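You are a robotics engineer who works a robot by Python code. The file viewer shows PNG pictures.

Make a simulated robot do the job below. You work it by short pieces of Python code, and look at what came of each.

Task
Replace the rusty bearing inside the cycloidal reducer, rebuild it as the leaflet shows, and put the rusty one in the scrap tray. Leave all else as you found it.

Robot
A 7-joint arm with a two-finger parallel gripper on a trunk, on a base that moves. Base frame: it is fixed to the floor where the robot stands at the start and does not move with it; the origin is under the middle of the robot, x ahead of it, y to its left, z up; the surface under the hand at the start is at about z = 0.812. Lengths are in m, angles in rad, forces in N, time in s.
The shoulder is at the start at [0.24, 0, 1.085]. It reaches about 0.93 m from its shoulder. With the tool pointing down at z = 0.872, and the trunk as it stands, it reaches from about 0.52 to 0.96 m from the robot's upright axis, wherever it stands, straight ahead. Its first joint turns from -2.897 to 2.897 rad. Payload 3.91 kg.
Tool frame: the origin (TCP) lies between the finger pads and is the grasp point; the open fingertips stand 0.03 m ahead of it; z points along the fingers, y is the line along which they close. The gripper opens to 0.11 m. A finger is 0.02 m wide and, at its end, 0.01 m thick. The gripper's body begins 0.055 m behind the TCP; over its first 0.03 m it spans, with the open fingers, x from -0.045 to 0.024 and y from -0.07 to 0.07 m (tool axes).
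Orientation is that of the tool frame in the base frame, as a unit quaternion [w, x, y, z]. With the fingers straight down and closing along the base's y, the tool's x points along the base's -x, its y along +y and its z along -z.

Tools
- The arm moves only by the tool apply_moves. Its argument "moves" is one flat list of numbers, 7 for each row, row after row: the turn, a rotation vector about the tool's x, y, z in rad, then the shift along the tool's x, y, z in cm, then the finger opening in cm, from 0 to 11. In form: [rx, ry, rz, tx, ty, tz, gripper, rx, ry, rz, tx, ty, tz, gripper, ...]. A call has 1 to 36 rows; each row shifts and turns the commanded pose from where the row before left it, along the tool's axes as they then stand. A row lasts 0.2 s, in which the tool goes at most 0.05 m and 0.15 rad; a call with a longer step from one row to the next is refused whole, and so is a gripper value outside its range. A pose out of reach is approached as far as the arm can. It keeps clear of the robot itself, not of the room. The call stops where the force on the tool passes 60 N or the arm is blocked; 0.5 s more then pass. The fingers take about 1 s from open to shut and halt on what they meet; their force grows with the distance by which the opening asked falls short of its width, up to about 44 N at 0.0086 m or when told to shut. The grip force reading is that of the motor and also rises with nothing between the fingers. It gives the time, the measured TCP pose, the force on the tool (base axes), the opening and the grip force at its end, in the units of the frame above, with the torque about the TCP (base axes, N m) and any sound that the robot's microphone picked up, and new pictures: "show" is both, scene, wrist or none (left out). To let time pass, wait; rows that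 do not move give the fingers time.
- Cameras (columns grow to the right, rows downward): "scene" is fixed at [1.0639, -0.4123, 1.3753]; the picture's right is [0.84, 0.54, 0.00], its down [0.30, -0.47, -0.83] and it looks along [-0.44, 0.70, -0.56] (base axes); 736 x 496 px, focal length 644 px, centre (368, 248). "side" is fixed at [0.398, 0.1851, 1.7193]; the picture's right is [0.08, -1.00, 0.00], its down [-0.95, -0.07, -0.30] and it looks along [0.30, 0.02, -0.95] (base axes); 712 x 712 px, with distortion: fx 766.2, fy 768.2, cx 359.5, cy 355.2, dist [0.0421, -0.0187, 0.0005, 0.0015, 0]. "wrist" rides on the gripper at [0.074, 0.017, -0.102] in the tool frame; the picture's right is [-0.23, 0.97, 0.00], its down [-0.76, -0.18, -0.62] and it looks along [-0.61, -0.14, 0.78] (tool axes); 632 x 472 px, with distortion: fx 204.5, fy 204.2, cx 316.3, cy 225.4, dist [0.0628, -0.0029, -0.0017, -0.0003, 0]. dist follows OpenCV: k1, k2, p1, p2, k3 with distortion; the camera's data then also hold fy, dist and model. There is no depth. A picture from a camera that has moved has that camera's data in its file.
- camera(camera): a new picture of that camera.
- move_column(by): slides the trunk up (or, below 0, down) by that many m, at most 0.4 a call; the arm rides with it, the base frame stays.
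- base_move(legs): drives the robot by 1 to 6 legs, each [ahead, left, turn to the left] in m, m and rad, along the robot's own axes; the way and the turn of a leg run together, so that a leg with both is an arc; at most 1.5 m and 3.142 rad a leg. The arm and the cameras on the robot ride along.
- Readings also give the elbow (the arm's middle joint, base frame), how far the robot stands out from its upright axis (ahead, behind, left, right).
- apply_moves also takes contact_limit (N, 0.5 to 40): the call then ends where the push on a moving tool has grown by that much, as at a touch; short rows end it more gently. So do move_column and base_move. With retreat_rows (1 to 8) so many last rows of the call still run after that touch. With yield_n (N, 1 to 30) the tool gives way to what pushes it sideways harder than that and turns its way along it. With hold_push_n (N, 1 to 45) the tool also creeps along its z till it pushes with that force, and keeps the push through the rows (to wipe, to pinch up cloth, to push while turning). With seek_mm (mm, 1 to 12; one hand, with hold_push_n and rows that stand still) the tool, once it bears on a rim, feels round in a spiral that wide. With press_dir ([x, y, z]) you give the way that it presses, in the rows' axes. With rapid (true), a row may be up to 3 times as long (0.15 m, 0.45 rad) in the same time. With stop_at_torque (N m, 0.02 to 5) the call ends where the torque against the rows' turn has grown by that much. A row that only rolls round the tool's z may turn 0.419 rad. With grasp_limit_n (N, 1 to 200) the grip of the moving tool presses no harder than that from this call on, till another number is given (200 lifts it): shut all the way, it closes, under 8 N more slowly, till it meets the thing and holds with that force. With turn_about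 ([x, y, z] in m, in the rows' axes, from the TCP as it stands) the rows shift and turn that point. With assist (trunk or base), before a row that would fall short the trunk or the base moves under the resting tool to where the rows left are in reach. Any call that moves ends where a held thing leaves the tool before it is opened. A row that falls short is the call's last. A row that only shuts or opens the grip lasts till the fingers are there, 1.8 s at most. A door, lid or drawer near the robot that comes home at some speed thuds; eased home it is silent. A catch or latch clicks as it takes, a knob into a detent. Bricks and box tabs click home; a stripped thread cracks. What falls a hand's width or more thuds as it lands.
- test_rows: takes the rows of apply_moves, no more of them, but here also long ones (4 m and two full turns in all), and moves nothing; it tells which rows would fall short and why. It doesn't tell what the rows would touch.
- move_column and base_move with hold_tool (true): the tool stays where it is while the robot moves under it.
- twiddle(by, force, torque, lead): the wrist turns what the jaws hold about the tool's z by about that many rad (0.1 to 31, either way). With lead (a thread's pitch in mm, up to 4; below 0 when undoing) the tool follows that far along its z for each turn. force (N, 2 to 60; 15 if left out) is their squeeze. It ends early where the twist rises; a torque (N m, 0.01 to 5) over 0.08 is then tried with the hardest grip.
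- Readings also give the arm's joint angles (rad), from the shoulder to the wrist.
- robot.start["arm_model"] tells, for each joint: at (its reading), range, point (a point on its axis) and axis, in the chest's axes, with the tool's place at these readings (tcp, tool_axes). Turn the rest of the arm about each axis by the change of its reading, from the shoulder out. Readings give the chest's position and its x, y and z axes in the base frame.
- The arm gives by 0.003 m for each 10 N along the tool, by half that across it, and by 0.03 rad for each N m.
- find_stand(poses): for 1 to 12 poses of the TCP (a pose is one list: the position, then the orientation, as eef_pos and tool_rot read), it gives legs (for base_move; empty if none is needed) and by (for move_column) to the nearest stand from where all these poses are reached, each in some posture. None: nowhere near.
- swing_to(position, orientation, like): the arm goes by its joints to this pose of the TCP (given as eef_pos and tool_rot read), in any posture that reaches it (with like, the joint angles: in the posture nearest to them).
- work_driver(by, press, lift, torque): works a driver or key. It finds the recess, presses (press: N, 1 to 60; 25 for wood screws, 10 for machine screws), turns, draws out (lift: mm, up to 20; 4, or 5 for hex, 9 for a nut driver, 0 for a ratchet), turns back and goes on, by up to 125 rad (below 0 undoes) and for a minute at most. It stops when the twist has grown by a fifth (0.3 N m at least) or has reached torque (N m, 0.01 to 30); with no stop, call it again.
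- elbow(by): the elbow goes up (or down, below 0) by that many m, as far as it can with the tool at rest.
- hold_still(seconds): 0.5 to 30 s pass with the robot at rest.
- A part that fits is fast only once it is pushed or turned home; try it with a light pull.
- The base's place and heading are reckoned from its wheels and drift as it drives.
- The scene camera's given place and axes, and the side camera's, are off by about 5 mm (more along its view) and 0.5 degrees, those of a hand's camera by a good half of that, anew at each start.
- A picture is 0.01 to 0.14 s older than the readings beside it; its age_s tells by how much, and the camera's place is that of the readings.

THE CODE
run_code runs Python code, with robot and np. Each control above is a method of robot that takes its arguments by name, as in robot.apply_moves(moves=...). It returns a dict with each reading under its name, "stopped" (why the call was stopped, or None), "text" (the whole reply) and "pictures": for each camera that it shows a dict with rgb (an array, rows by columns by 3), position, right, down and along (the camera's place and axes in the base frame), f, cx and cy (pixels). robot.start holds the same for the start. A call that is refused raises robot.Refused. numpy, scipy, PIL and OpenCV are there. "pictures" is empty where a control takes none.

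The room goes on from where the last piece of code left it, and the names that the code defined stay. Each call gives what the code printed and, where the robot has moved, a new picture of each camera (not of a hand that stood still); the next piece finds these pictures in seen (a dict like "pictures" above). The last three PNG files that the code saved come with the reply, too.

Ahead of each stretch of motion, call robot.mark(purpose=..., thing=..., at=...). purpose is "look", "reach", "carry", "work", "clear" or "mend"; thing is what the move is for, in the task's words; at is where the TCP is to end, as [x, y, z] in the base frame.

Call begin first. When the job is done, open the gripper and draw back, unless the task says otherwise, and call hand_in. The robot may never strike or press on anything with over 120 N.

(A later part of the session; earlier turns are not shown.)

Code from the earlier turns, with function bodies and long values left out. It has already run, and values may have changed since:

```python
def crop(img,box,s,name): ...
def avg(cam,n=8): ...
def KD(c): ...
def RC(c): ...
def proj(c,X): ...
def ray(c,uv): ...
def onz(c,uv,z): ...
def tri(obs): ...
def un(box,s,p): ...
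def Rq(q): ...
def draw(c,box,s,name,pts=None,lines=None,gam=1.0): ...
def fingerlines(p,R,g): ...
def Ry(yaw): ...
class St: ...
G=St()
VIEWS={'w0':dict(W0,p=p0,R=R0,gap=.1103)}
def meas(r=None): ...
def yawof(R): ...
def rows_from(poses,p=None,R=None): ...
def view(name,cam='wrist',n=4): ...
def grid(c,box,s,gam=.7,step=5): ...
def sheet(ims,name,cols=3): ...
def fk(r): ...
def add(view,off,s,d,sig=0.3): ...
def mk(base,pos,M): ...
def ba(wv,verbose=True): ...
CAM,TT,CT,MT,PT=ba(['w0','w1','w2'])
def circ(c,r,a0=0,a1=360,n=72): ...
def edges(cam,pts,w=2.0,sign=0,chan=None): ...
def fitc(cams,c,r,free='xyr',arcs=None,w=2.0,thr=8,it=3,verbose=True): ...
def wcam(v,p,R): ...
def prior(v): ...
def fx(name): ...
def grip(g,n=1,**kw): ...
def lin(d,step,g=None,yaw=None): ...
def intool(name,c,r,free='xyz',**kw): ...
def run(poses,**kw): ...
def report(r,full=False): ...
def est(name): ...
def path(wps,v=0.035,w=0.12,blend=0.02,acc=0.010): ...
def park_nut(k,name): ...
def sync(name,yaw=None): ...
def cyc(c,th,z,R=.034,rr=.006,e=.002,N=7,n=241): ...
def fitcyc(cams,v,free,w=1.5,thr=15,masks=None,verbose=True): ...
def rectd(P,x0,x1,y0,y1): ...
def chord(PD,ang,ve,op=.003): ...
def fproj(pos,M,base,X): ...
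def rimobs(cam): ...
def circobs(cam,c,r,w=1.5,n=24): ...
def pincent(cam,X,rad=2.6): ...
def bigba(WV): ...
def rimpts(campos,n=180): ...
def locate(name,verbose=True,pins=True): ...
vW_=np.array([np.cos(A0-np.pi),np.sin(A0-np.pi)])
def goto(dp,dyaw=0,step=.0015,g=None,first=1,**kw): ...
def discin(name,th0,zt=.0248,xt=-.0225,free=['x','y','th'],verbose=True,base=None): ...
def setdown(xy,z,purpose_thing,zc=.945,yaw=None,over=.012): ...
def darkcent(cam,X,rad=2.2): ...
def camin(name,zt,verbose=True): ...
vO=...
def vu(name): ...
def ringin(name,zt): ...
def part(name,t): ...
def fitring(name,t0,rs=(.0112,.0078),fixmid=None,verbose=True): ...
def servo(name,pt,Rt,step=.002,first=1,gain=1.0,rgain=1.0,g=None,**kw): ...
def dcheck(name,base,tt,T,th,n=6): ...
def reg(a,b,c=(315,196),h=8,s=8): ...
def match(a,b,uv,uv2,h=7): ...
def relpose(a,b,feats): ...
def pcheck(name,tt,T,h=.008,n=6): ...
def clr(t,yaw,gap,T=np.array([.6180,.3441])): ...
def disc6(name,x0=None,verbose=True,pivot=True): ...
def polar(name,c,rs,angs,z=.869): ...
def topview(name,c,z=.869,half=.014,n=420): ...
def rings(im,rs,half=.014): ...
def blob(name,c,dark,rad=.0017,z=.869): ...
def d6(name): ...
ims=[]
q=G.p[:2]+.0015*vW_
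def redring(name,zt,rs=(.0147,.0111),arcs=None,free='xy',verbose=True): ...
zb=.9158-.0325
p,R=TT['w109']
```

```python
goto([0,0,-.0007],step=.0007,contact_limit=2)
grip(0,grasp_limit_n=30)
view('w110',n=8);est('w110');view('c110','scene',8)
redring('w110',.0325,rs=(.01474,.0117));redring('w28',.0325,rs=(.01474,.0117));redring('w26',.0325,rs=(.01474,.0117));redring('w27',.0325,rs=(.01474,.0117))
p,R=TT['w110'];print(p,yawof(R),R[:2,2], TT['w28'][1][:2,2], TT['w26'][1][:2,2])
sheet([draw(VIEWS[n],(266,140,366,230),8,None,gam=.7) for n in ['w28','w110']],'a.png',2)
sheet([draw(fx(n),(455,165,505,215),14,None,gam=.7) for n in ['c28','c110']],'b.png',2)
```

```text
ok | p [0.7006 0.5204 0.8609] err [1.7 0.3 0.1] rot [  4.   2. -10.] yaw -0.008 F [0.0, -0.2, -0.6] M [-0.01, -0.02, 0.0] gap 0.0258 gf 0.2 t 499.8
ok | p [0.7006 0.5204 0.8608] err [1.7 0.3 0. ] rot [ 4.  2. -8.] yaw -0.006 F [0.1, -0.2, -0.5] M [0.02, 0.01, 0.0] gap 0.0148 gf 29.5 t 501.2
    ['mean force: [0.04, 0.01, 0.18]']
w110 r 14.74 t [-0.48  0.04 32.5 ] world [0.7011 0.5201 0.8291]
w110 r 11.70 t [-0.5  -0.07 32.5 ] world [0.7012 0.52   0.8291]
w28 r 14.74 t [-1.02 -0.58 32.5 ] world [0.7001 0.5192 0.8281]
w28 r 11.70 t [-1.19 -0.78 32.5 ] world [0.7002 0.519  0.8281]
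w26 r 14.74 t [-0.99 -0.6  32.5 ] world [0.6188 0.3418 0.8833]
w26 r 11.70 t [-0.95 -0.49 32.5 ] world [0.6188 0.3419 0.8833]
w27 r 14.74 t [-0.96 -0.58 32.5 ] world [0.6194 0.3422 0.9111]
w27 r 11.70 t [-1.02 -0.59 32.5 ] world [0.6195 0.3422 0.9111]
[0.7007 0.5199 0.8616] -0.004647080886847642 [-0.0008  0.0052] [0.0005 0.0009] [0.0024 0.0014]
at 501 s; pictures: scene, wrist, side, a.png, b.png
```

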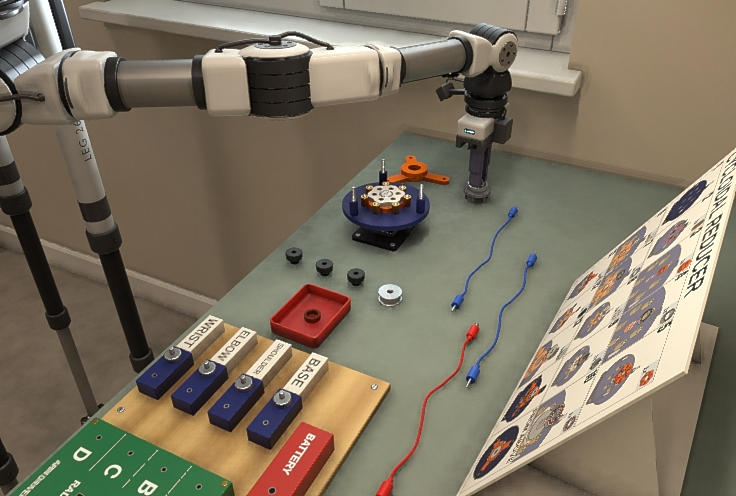

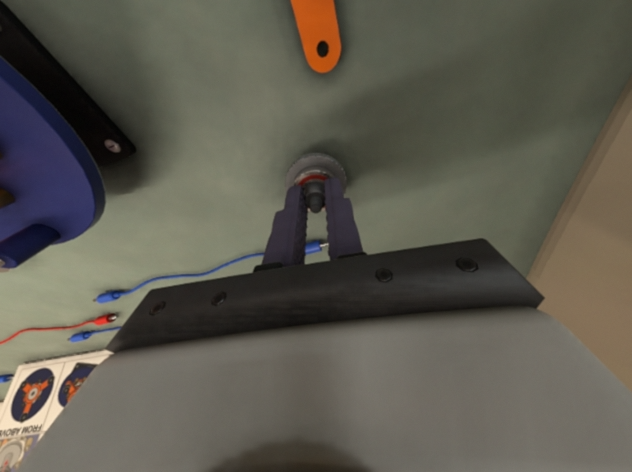

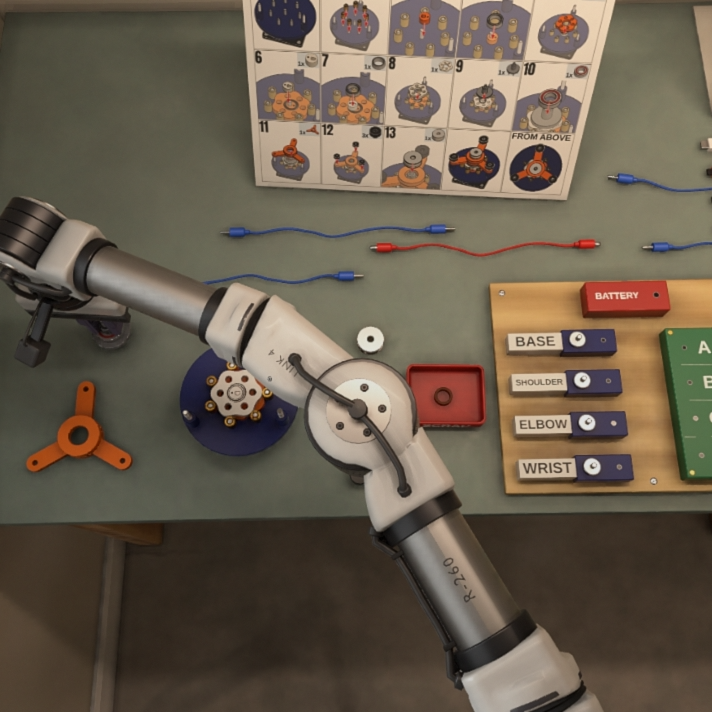

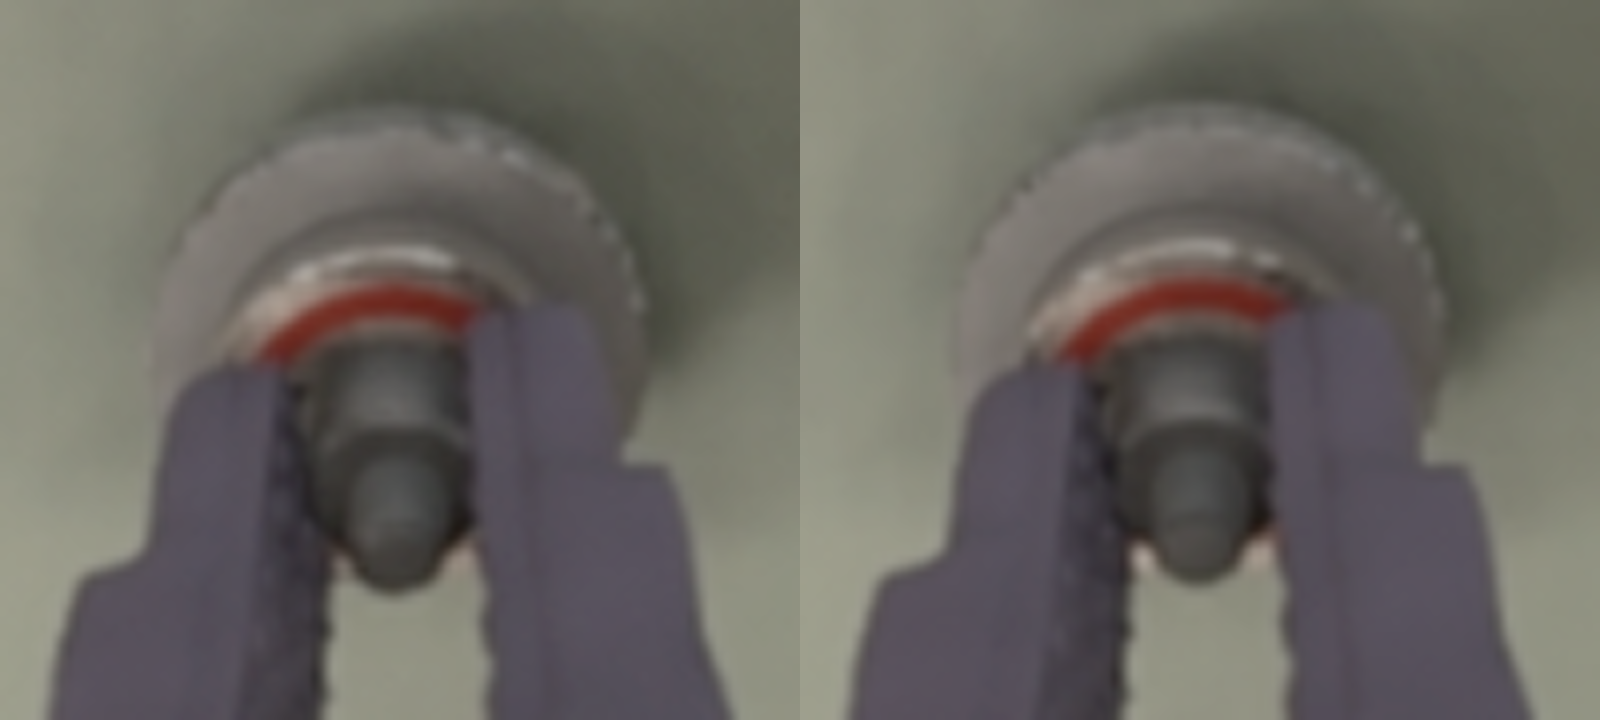

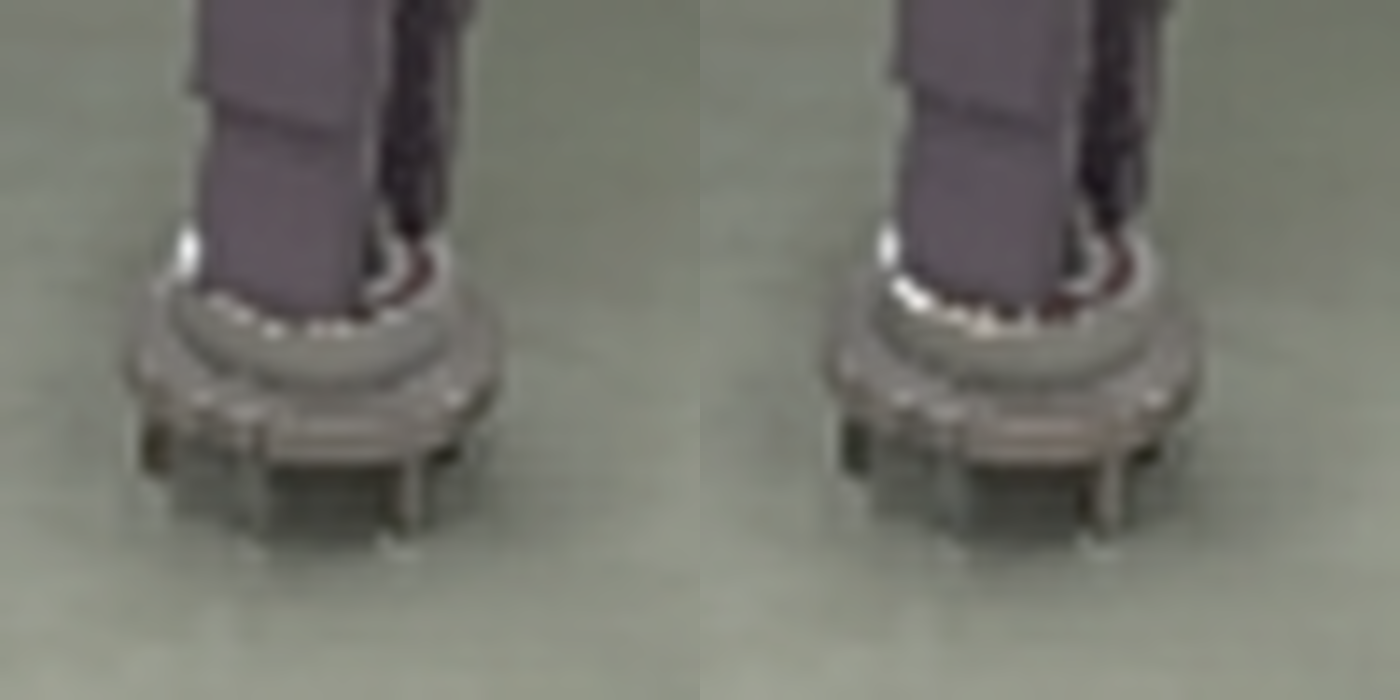

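```python
def shaftfit(name,zt=.011,r=.004,verbose=True,arc=(-70,70)):
    p,R=TT[name]; c,_=fitc([CAM[name]],p+R@[-.0005,0,zt],r,'xy',arcs=[[arc]],w=2,thr=5,verbose=False); t=R.T@(c-p)
    if verbose: print(name,'shaft top',(t*1000).round(2))
    return t
def platefit(name,zt=.047,r=.0235,verbose=True,free='xy'):
    p,R=TT[name]; c,r2=fitc([CAM[name]],p+R@[-.0005,0,zt],r,free,arcs=[[(100,260)]],w=2,thr=3,verbose=False); t=R.T@(c-p)
    if verbose: print(name,'plate',(t*1000).round(2),r2)
    return t
for n in ['w26','w27','w28','w29','w109','w110']: shaftfit(n)
ims=[]
for n in ['w26','w27','w28','w29','w109','w110']:
    p,R=TT[n]
    L=[circ([0,0,z],r)@R.T+p for z,r in [(.011,.004),(.0215,.0075),(.0315,.01474),(.0425,.0235),(.047,.0235)]]
    ims.append(draw(CAM[n],(281,145,351,220),9,None,lines=L,gam=.7))
sheet(ims,'a.png',3)
```

```text
w26 shaft top [ 0.33 -0.06 11.  ]
w27 shaft top [ 0.15 -0.12 11.  ]
w28 shaft top [-0.01 -0.08 11.  ]
w29 shaft top [ 0.03  0.35 11.  ]
w109 shaft top [ 1.45  0.61 11.01]
w110 shaft top [ 0.99  0.21 11.  ]
at 501 s; pictures: a.png
```

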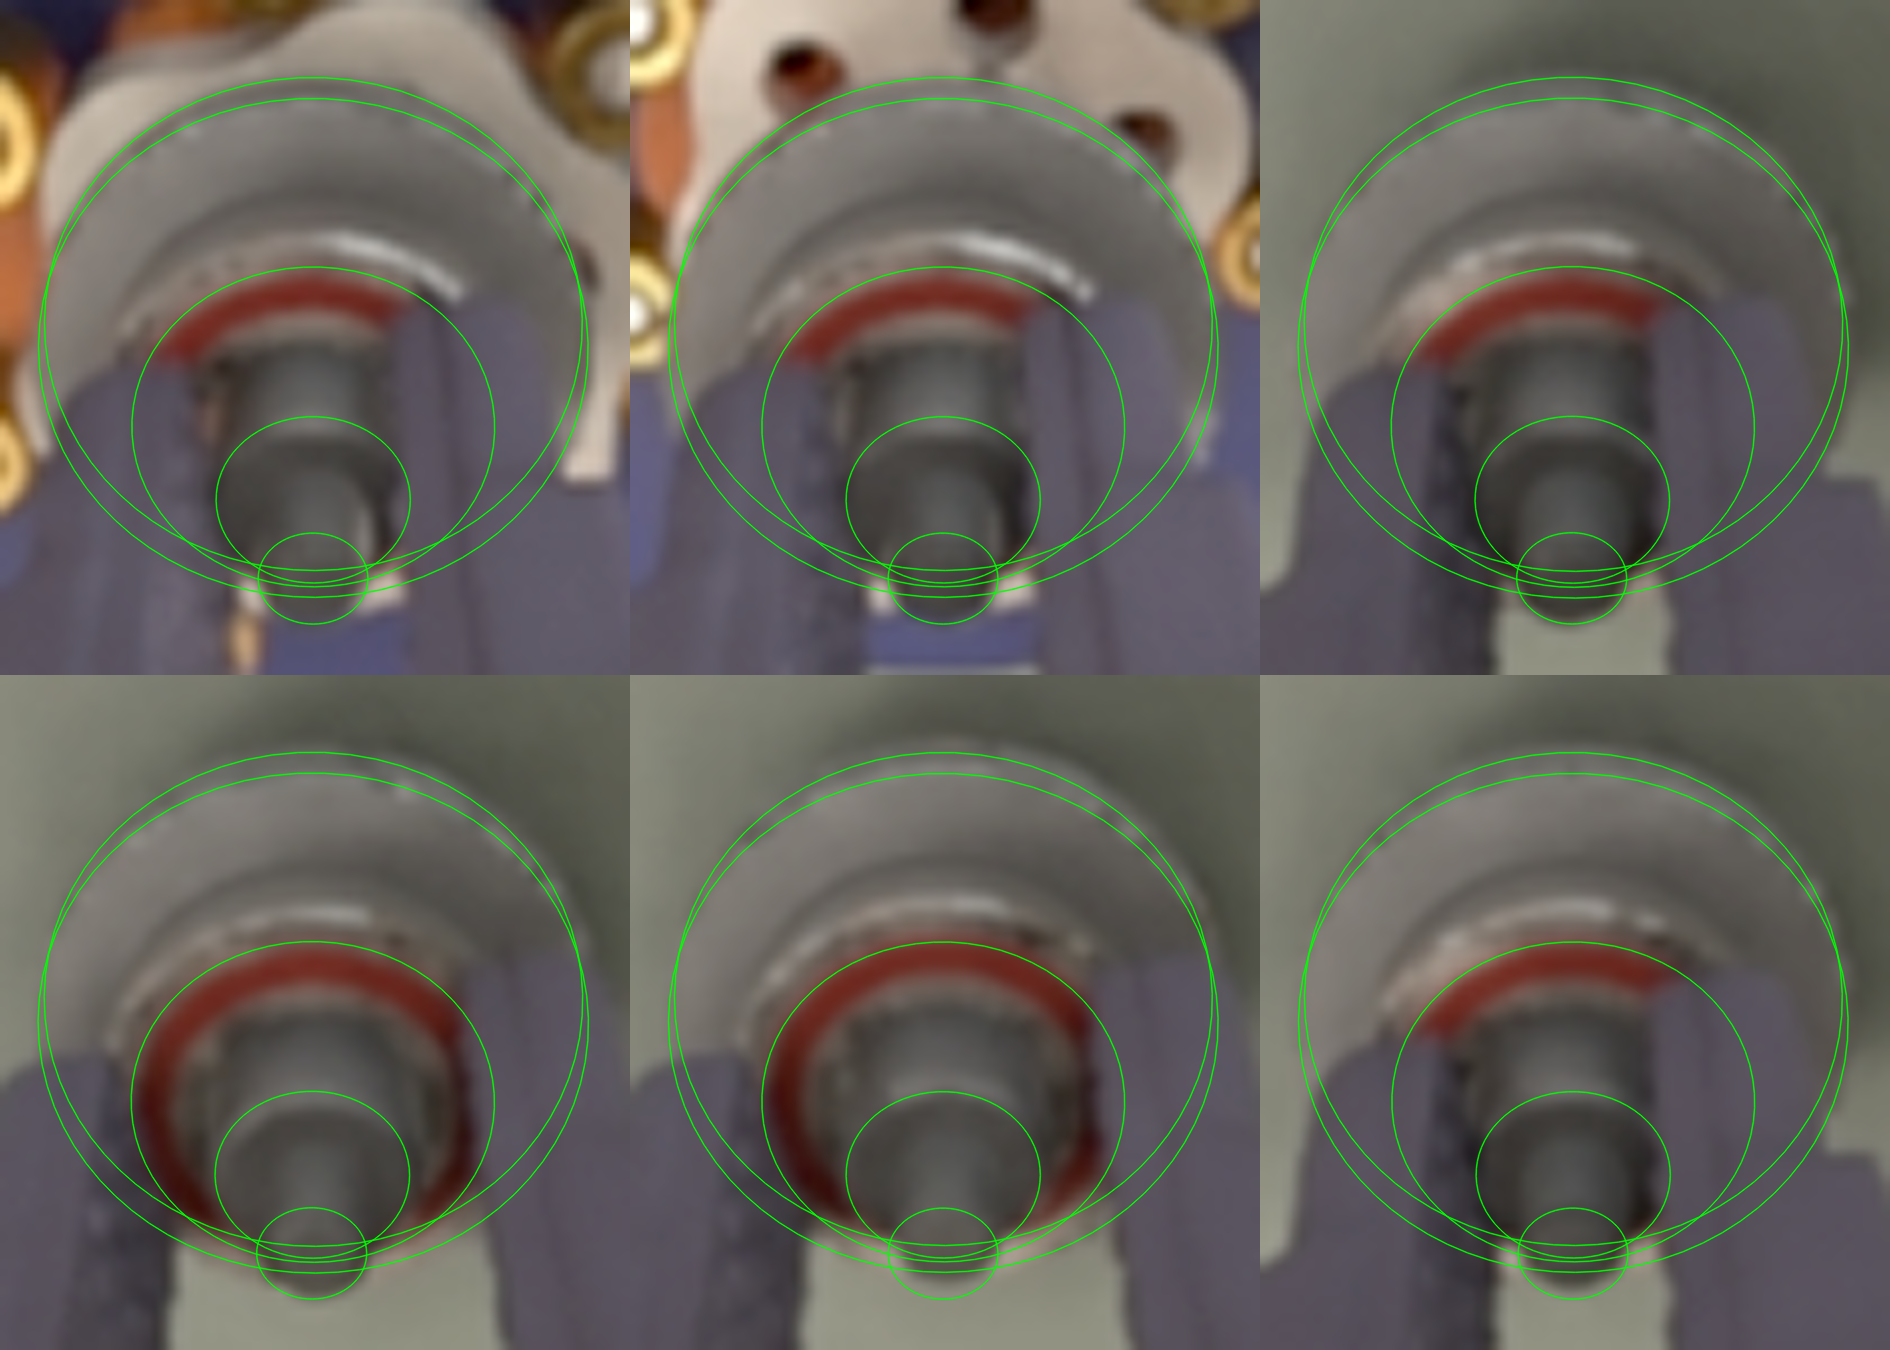

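```python
tP=np.array([.6179,.3423])
robot.mark(purpose='carry',thing='output plate',at=[*tP,.917])
run(path([((*G.p[:2],.975),None,None),((*tP,.975),-0.001,None),((*tP,.9365),None,None)],blend=.02,acc=.008,v=.03))
view('w111',n=8);locate('w111');view('c111','scene',8)
shaftfit('w111');redring('w111',.0325,rs=(.01474,.0117))
sheet([draw(VIEWS[n],(256,110,376,230),6,None,gam=.8) for n in ['w27','w111']],'a.png',2)
sheet([draw(fx(n),(355,155,420,220),11,None,gam=.7) for n in ['c27','c111']],'b.png',2)
for n in ['w90','w82','w85']:
    v_,P=fitcyc([CAM[n]],dict(vO,x=.6187,y=.3403,th=np.radians(65.05)),['x','y','th'],w=1.2)
```

```text
ok | p [0.6184 0.3415 0.9358] err [ 0.5 -0.8 -0.7] rot [ 4.  2. -7.] yaw -0.008 F [0.0, 0.0, -0.4] M [-0.04, -0.02, 0.01] gap 0.0148 gf 29.8 t 504.6
w111 true p [0.6179 0.3419 0.937 ] tip-AX mm [-0.39 -0.7 ] corr [-1.   0.1  1.3  0.4  0.1 -0. ] vs cmd [ 0.01 -0.39  0.5 ] tilt [-2.4  4.7] yaw -0.0056 n 146 5
w111 shaft top [ 1.19  0.28 11.01]
w111 r 14.74 t [-0.53 -0.04 32.5 ] world [0.6184 0.342  0.9045]
w111 r 11.70 t [-0.48 -0.13 32.5 ] world [0.6183 0.3419 0.9045]
{'x': 0.61868, 'y': 0.34036, 'z': 0.86106, 'th': 64.73559, 'rr': 0.0063, 'e': 0.002} med 0.1 147
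{'x': 0.61867, 'y': 0.34049, 'z': 0.86106, 'th': 64.78712, 'rr': 0.0063, 'e': 0.002} med 0.11 139
{'x': 0.61868, 'y': 0.34032, 'z': 0.86106, 'th': 65.11494, 'rr': 0.0063, 'e': 0.002} med 0.1 164
at 505 s; pictures: scene, wrist, side, a.png, b.png
```

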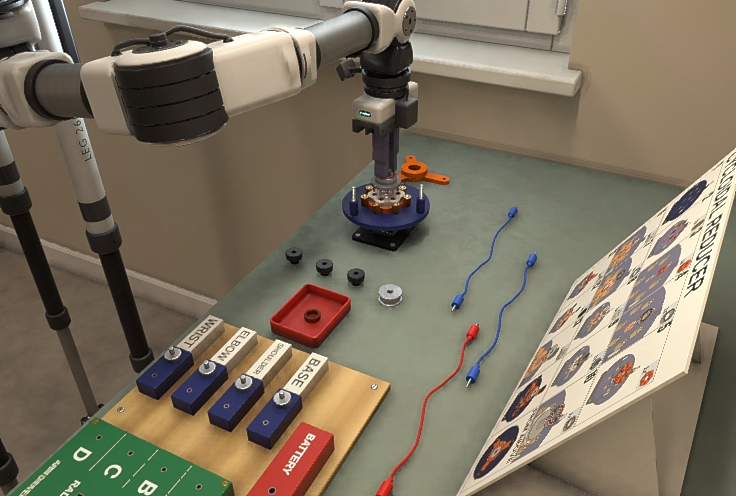

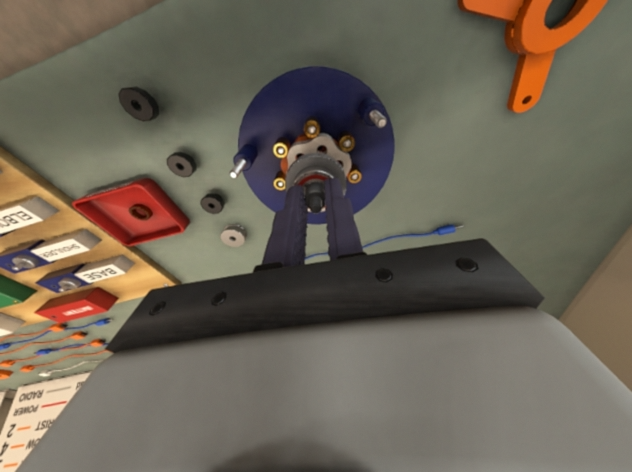

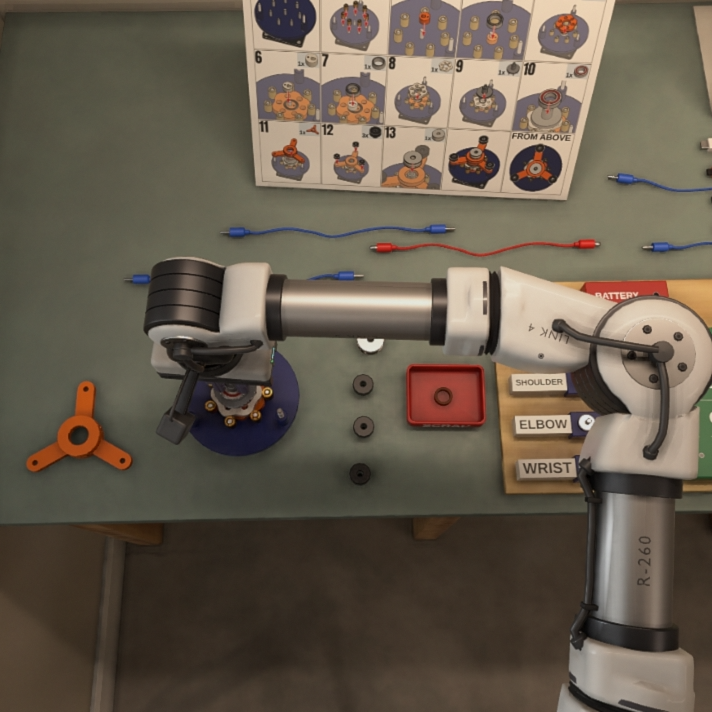

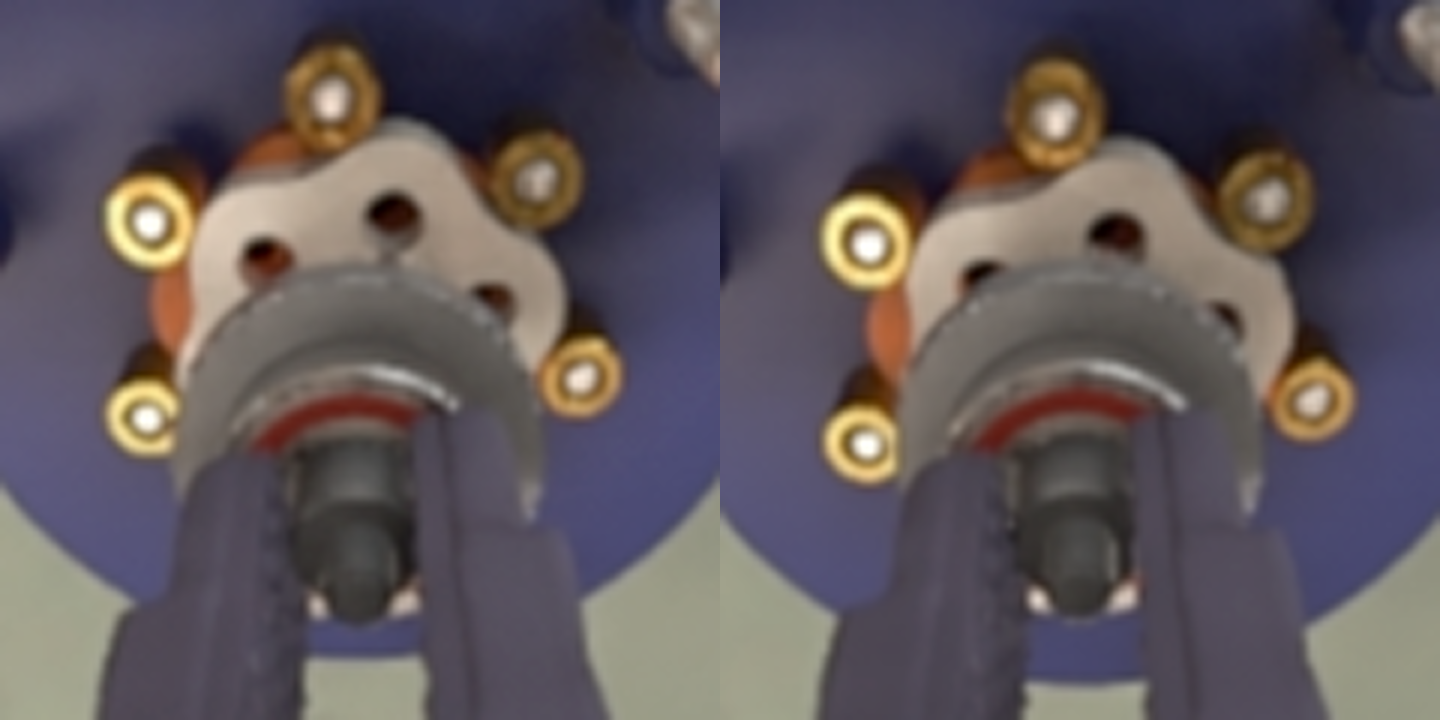

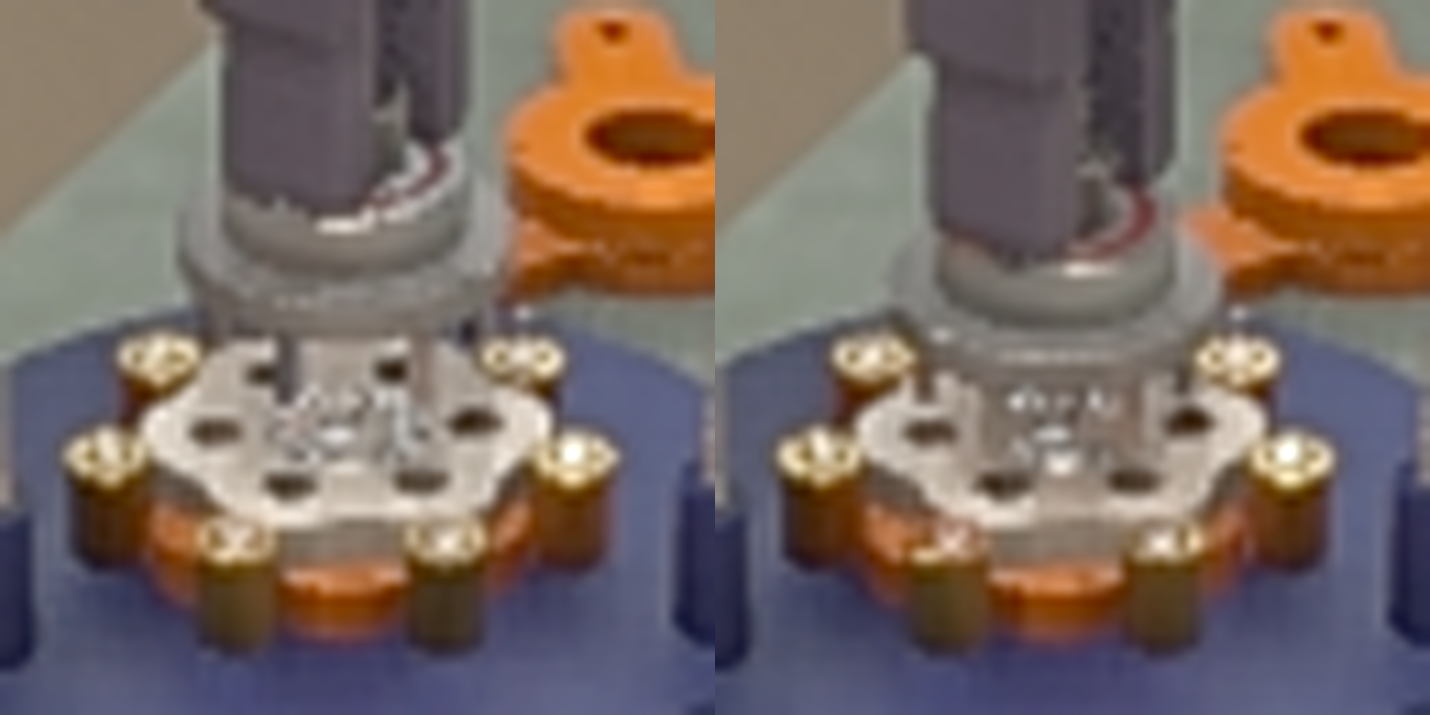

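```python
def tips(name):
    view(name,n=6);p,R=locate(name);t=p+R@[0,0,.064];print('   tips vs original mm',((t[:2]-[.61787,.3425])*1000).round(2),'z %.4f'%t[2]);shaftfit(name);redring(name,.0325,rs=(.0117,));return t
goto([0,.0002,-.003],step=.0015,contact_limit=2.0)
t=tips('w112')
if t[1]-.3425>-.00035 and abs(t[0]-.6178)<.0008:
    goto([0,0,-.005],step=.0007,contact_limit=2.0)
    t=tips('w113')
```

```text
ok | p [0.618  0.3422 0.9331] err [ 0.1 -0.3 -0.4] rot [ 2.  2. -7.] yaw -0.008 F [0.3, 0.5, 0.3] M [0.02, 0.03, 0.01] gap 0.0148 gf 28.8 t 505.4
w112 true p [0.6174 0.3428 0.9339] tip-AX mm [-0.84  0.12] corr [-0.3 -0.4  0.5 -0.  -0.2 -0.1] vs cmd [-0.46  0.28  0.36] tilt [-1.8  3.1] yaw -0.0051 n 144 4
   tips vs original mm [-0.54  0.48] z 0.8699
w112 shaft top [ 1.2   0.28 11.  ]
w112 r 11.70 t [-0.55 -0.17 32.5 ] world [0.6179 0.3427 0.9014]
ok | p [0.6188 0.342  0.9278] err [ 0.9 -0.5 -0.7] rot [ 4.  2. -7.] yaw -0.008 F [-0.6, -0.3, 0.2] M [-0.03, 0.02, -0.04] gap 0.0148 gf 29.0 t 507.3
w113 true p [0.6178 0.3423 0.9285] tip-AX mm [-0.46 -0.3 ] corr [-1.   0.8  0.8  0.4 -0.4 -0.3] vs cmd [-0.09 -0.18 -0.04] tilt [-1.5  4.3] yaw -0.0052 n 146 4
   tips vs original mm [-0.15  0.1 ] z 0.8645
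w113 shaft top [ 1.21  0.29 11.  ]
w113 r 11.70 t [-0.48  0.   32.5 ] world [0.6182 0.3425 0.896 ]
at 507 s; pictures: scene, wrist, side
```

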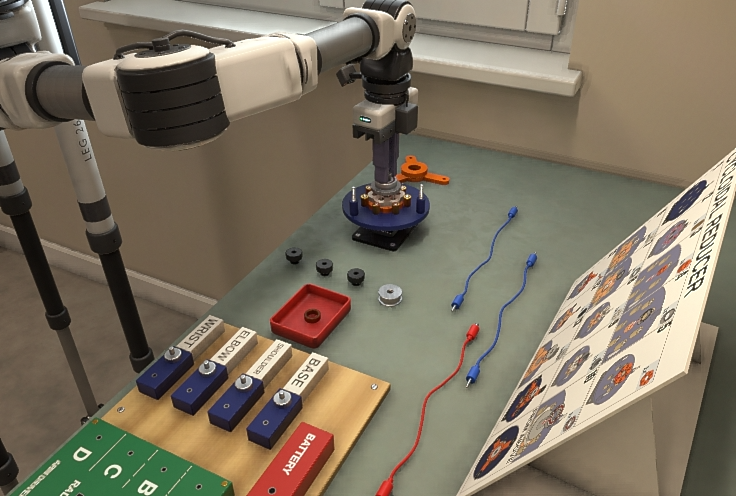

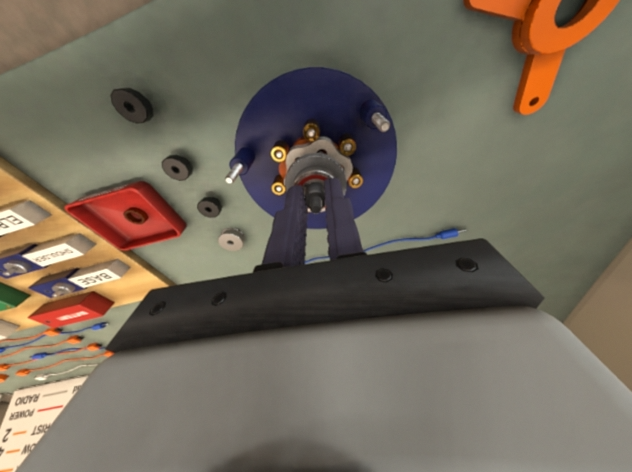

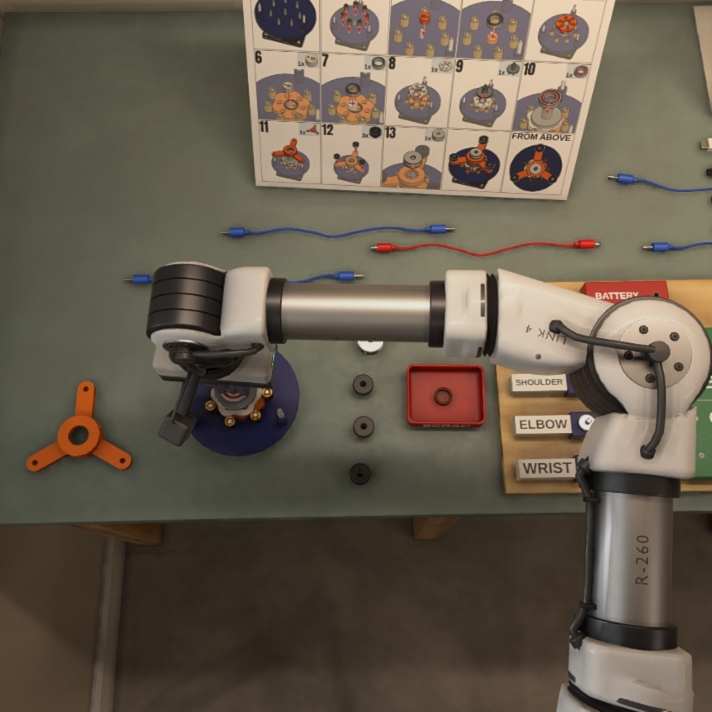

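```python
goto([.00025,-.00055,-.0024],dyaw=-.006,step=.0008,first=2,contact_limit=3.0)
t=tips('w114')
if not G.last['stopped']:
    goto([0,0,-.0035],step=.0006,contact_limit=2.0)
    t=tips('w115')
```

```text
ok | p [0.6195 0.3411 0.9247] err [ 1.4 -0.8 -1.4] rot [ 4.  2. -1.] yaw -0.008 F [-0.3, -0.9, -0.5] M [-0.03, -0.02, 0.01] gap 0.0148 gf 29.7 t 508.3
w114 true p [0.6187 0.3413 0.9261] tip-AX mm [ 0.39 -1.31] corr [-0.8  0.5  1.5  0.4 -0.3 -0.1] vs cmd [ 0.52 -0.65 -0.05] tilt [-1.6  4.6] yaw -0.0062 n 146 5
   tips vs original mm [ 0.7 -0.9] z 0.8621
w114 shaft top [ 1.26  0.24 11.  ]
w114 r 11.70 t [-0.47 -0.07 32.5 ] world [0.6191 0.3414 0.8936]
ok | p [0.6182 0.3407 0.922 ] err [ 0.  -1.2 -0.6] rot [ 4.  2. -1.] yaw -0.008 F [0.0, -0.5, -0.6] M [0.0, 0.0, -0.03] gap 0.0148 gf 29.6 t 509.7
w115 true p [0.6188 0.3413 0.9229] tip-AX mm [ 0.51 -1.26] corr [ 0.6  0.   0.4  0.8 -0.3 -0. ] vs cmd [ 0.64 -0.61  0.26] tilt [-1.6  5. ] yaw -0.0060 n 145 5
   tips vs original mm [ 0.82 -0.84] z 0.8589
w115 shaft top [ 1.27  0.24 11.  ]
w115 r 11.70 t [-0.46 -0.02 32.5 ] world [0.6192 0.3415 0.8904]
at 510 s; pictures: scene, wrist, side
```

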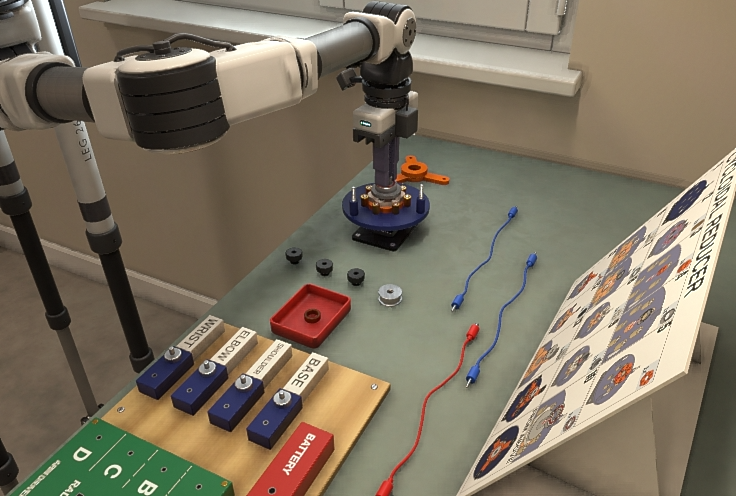

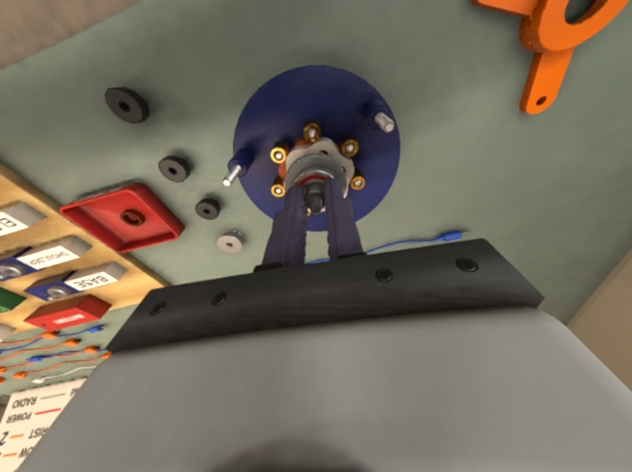

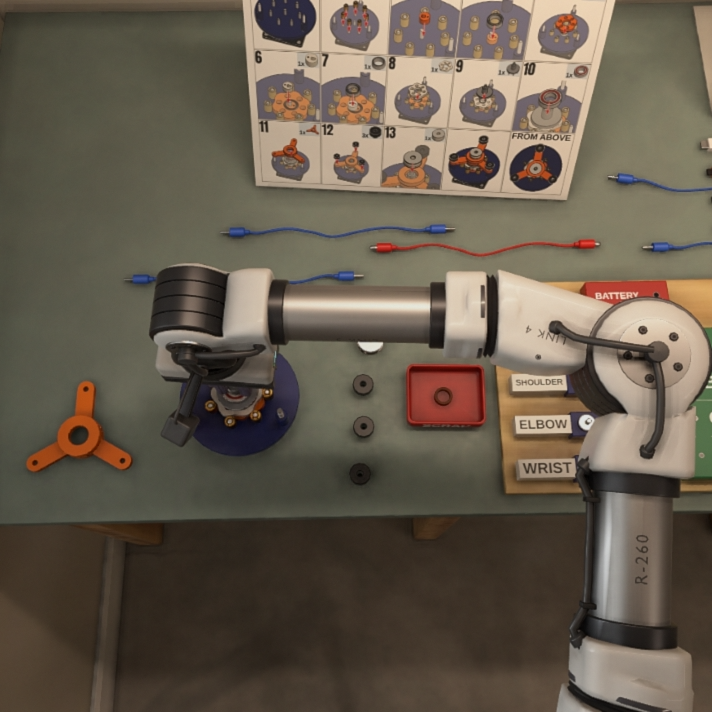

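```python
goto([-.0003,.00035,-.003],step=.001,first=2,contact_limit=3.0)
t=tips('w116')
```

```text
ok | p [0.6173 0.3422 0.9201] err [-0.6 -0.1  0.5] rot [4. 2. 1.] yaw -0.006 F [0.5, 0.8, -0.9] M [-0.02, 0.01, 0.0] gap 0.0148 gf 29.2 t 510.7
w116 true p [0.6173 0.342  0.9201] tip-AX mm [-1.02 -0.62] corr [-0.   0.3  0.3  0.2 -0.2  0.1] vs cmd [-0.6  -0.3   0.52] tilt [-1.4  4.4] yaw -0.0047 n 142 4
   tips vs original mm [-0.71 -0.22] z 0.8561
w116 shaft top [ 0.9  -0.87 11.  ]
w116 r 11.70 t [-0.48  0.01 32.5 ] world [0.6177 0.3422 0.8876]
at 511 s; pictures: scene, wrist, side
```

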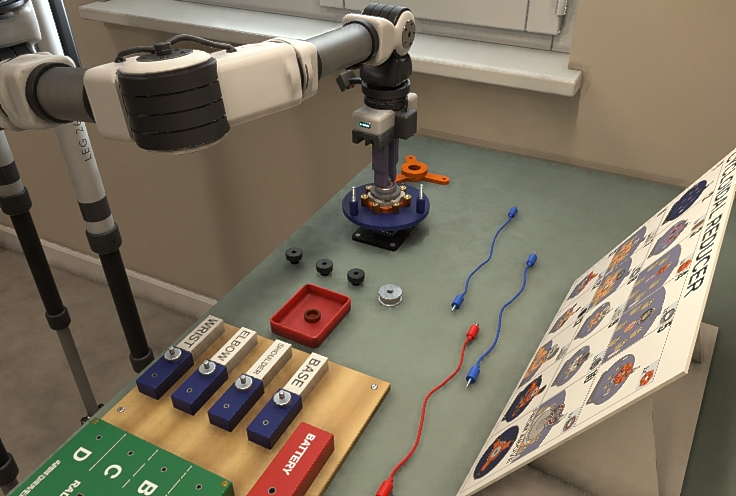

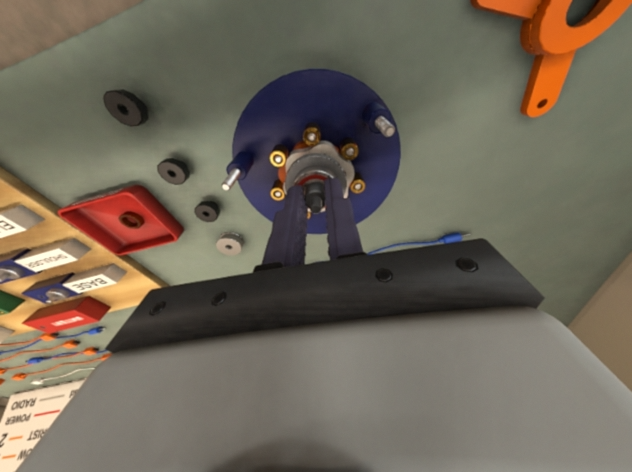

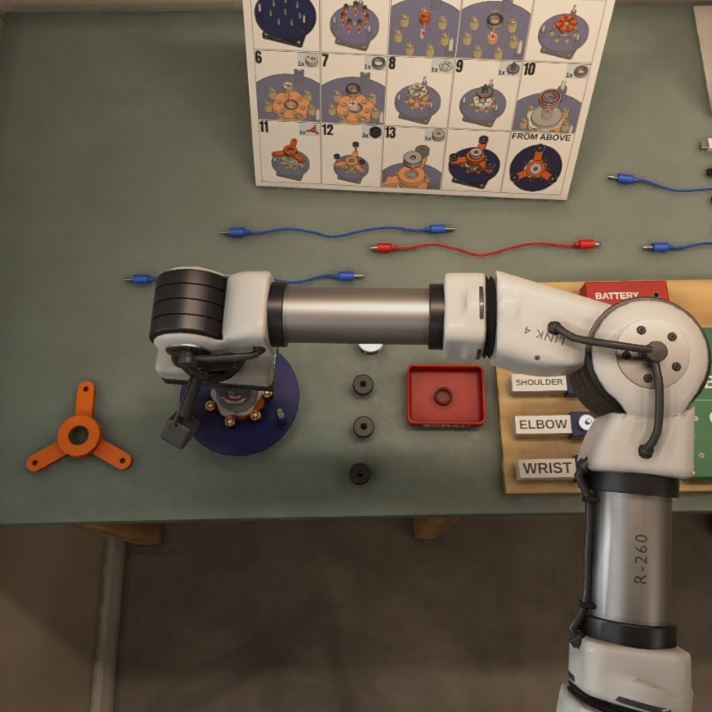

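```python
goto([.00012,.00012,-.0022],step=.0007,first=3,contact_limit=2.5)
t=tips('w117')
```

```text
STOP | p [0.6175 0.3431 0.9172] err [-0.5  0.7 -0.2] rot [ 2.  2. -1.] yaw -0.008 F [0.2, 0.4, 0.8] M [-0.03, -0.01, 0.0] gap 0.0148 gf 29.2 t 512.3
    ["stopped in row 4: the force on the tool changed by as much as was asked; the commanded pose now lies on the row's line, as far along as the tool got"]
w117 true p [0.6174 0.342  0.9175] tip-AX mm [-0.89 -0.62] corr [-0.1 -0.9  0.8  0.2  0.1  0.1] vs cmd [-0.57 -0.39  0.07] tilt [-2.1  3.4] yaw -0.0050 n 142 4
   tips vs original mm [-0.6  -0.25] z 0.8535
w117 shaft top [ 1.29  0.2  11.  ]
w117 r 11.70 t [-0.47  0.06 32.5 ] world [0.6178 0.3422 0.885 ]
at 512 s; pictures: scene, wrist, side
```

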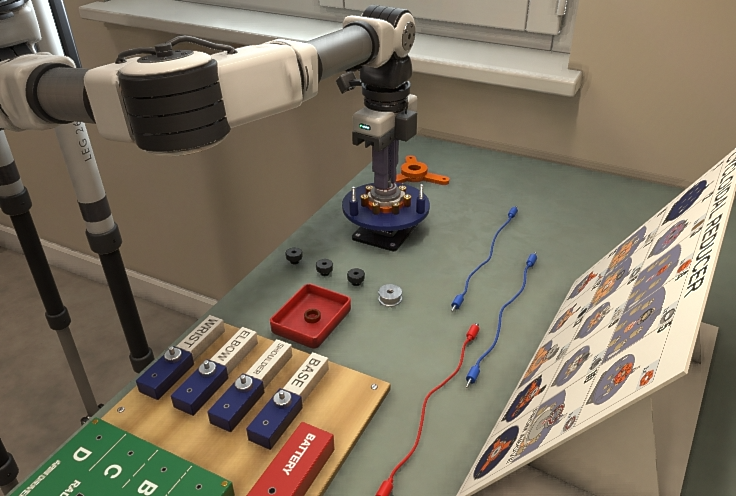

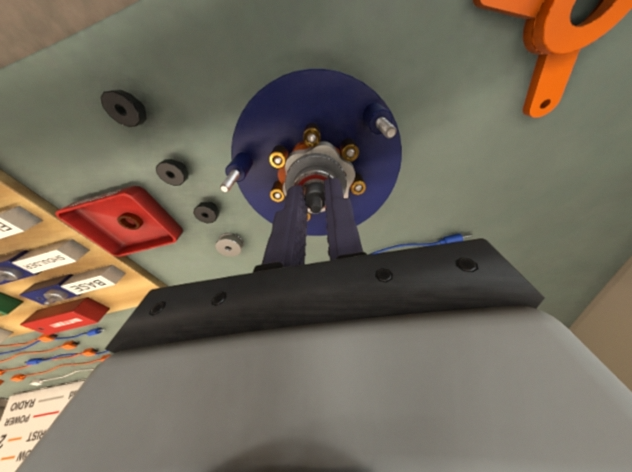

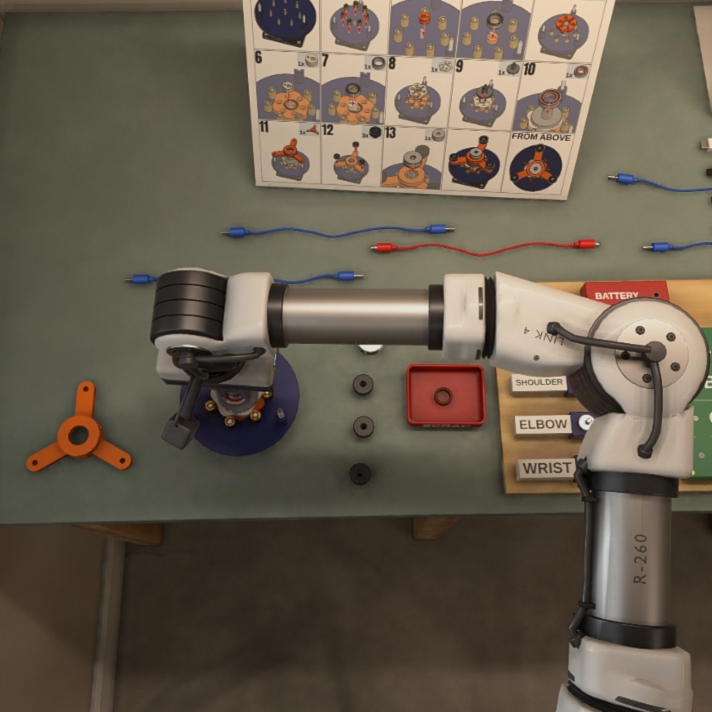

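```python
def brg(name):
    view(name,n=6);p,R=locate(name);t=p+R@[0,0,.033];print('   bearing vs original mm',((t[:2]-[.61780,.34245])*1000).round(2),'z %.4f'%p[2]);return t
goto([.00025,.0002,0],contact_limit=4)
t=brg('w118')
```

```text
ok | p [0.6188 0.3424 0.9173] err [ 0.6 -0.2 -0.1] rot [ 2.  2. -1.] yaw -0.008 F [0.1, 0.1, -0.5] M [0.01, -0.03, -0.02] gap 0.0148 gf 29.5 t 512.8
w118 true p [0.6181 0.3425 0.9175] tip-AX mm [-0.17 -0.16] corr [-0.2 -0.  -0.2  0.6  0.1  0.1] vs cmd [-0.11 -0.12  0.13] tilt [-1.9  3. ] yaw -0.0055 n 142 4
   bearing vs original mm [0.25 0.15] z 0.9175
at 513 s; pictures: scene, wrist, side
```

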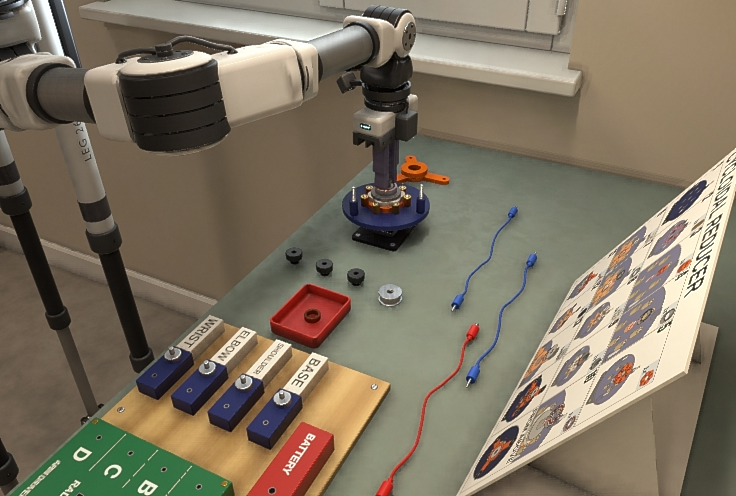

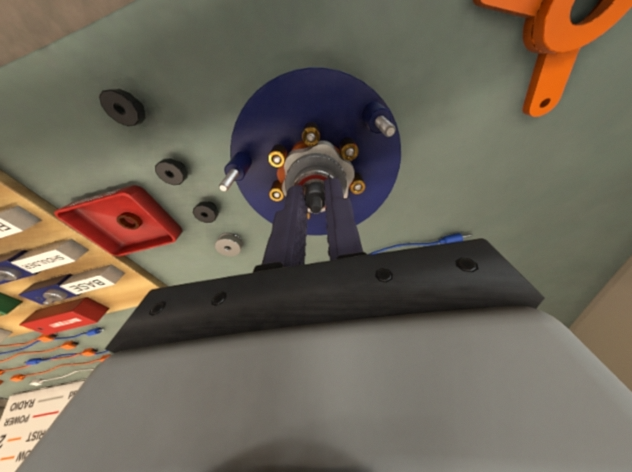

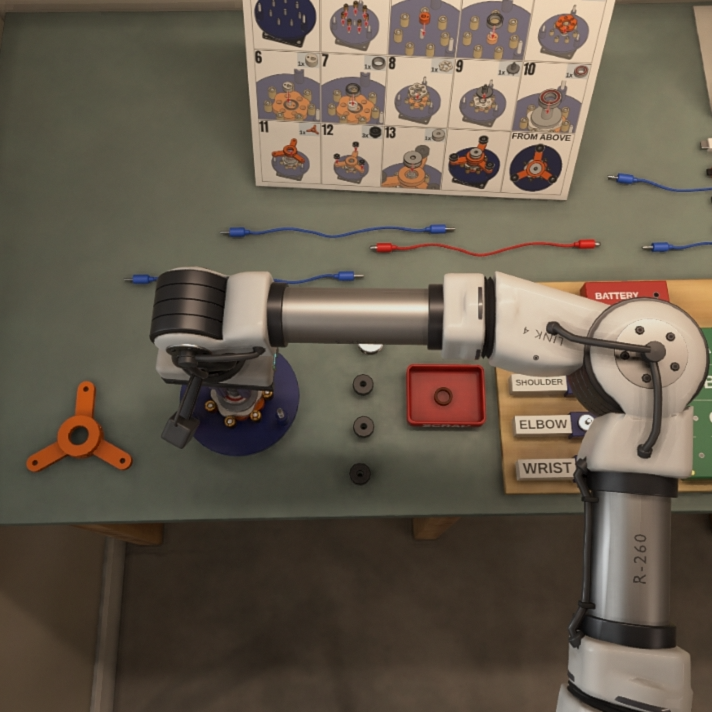

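```python
robot.mark(purpose='clear',thing='output plate',at=[*G.p[:2],.95])
grip(3.0)
view('w119',n=6);p,R=locate('w119')
redring('w119',p[2]-.8833,free='xyr');redring('w25',TT['w25'][0][2]-.8833,free='xyr')
ims=[]
for n in ['w20','w21','w22','w23','w24']:
    v=VIEWS[n]; print(n,v['p'],'yaw %.4f'%yawof(v['R']),v['gap'], TT.get(n,(None,))[0], yawof(TT[n][1]) if n in TT else None)
    ims.append(draw(v,(206,80,426,260),3,None))
ims.append(draw(VIEWS['w119'],(206,80,426,260),3,None))
sheet(ims,'a.png',3)
```

```text
ok | p [0.6188 0.3424 0.9173] err [ 0.6 -0.2 -0.1] rot [ 2.  2. -1.] yaw -0.008 F [-0.6, 0.7, -0.3] M [0.01, -0.02, 0.01] gap 0.03 gf 0.1 t 513.4
    ['mean force: [-0.07, 0.24, 0.35]']
w119 true p [0.6182 0.3427 0.9175] tip-AX mm [-0.04  0.03] corr [-0.1  0.1 -0.2  0.  -0.3  0.2] vs cmd [0.01 0.09 0.09] tilt [-1.5  2.4] yaw -0.0054 n 136 3
w119 r 14.66 t [-1.04 -0.45 34.18] world [0.6192 0.3423 0.8833]
w119 r 11.78 t [-1.18 -0.48 34.18] world [0.6194 0.3423 0.8833]
w25 r 14.77 t [-1.27 -0.88 61.9 ] world [0.619  0.3421 0.8833]
w25 r 11.69 t [-1.23 -0.86 61.9 ] world [0.6189 0.3421 0.8833]
w20 [0.6182 0.3426 0.9356] yaw 0.0040 0.0616 [0.6187 0.3429 0.9355] 0.0029891940041856
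w21 [0.618  0.3424 0.9156] yaw 0.0040 0.0487 [0.6181 0.3426 0.9159] 0.004140624472113245
w22 [0.6182 0.3425 0.9551] yaw 0.0040 0.0487 [0.618  0.3423 0.9538] 0.003921198793617089
w23 [0.5642 0.5357 0.8377] yaw 0.0040 0.0487 [0.5645 0.536  0.8377] 0.004059606711646281
w24 [0.5642 0.5357 0.8377] yaw 0.0040 0.0598 [0.5644 0.5361 0.8377] 0.004059298449235841
at 513 s; pictures: scene, wrist, side, a.png
```

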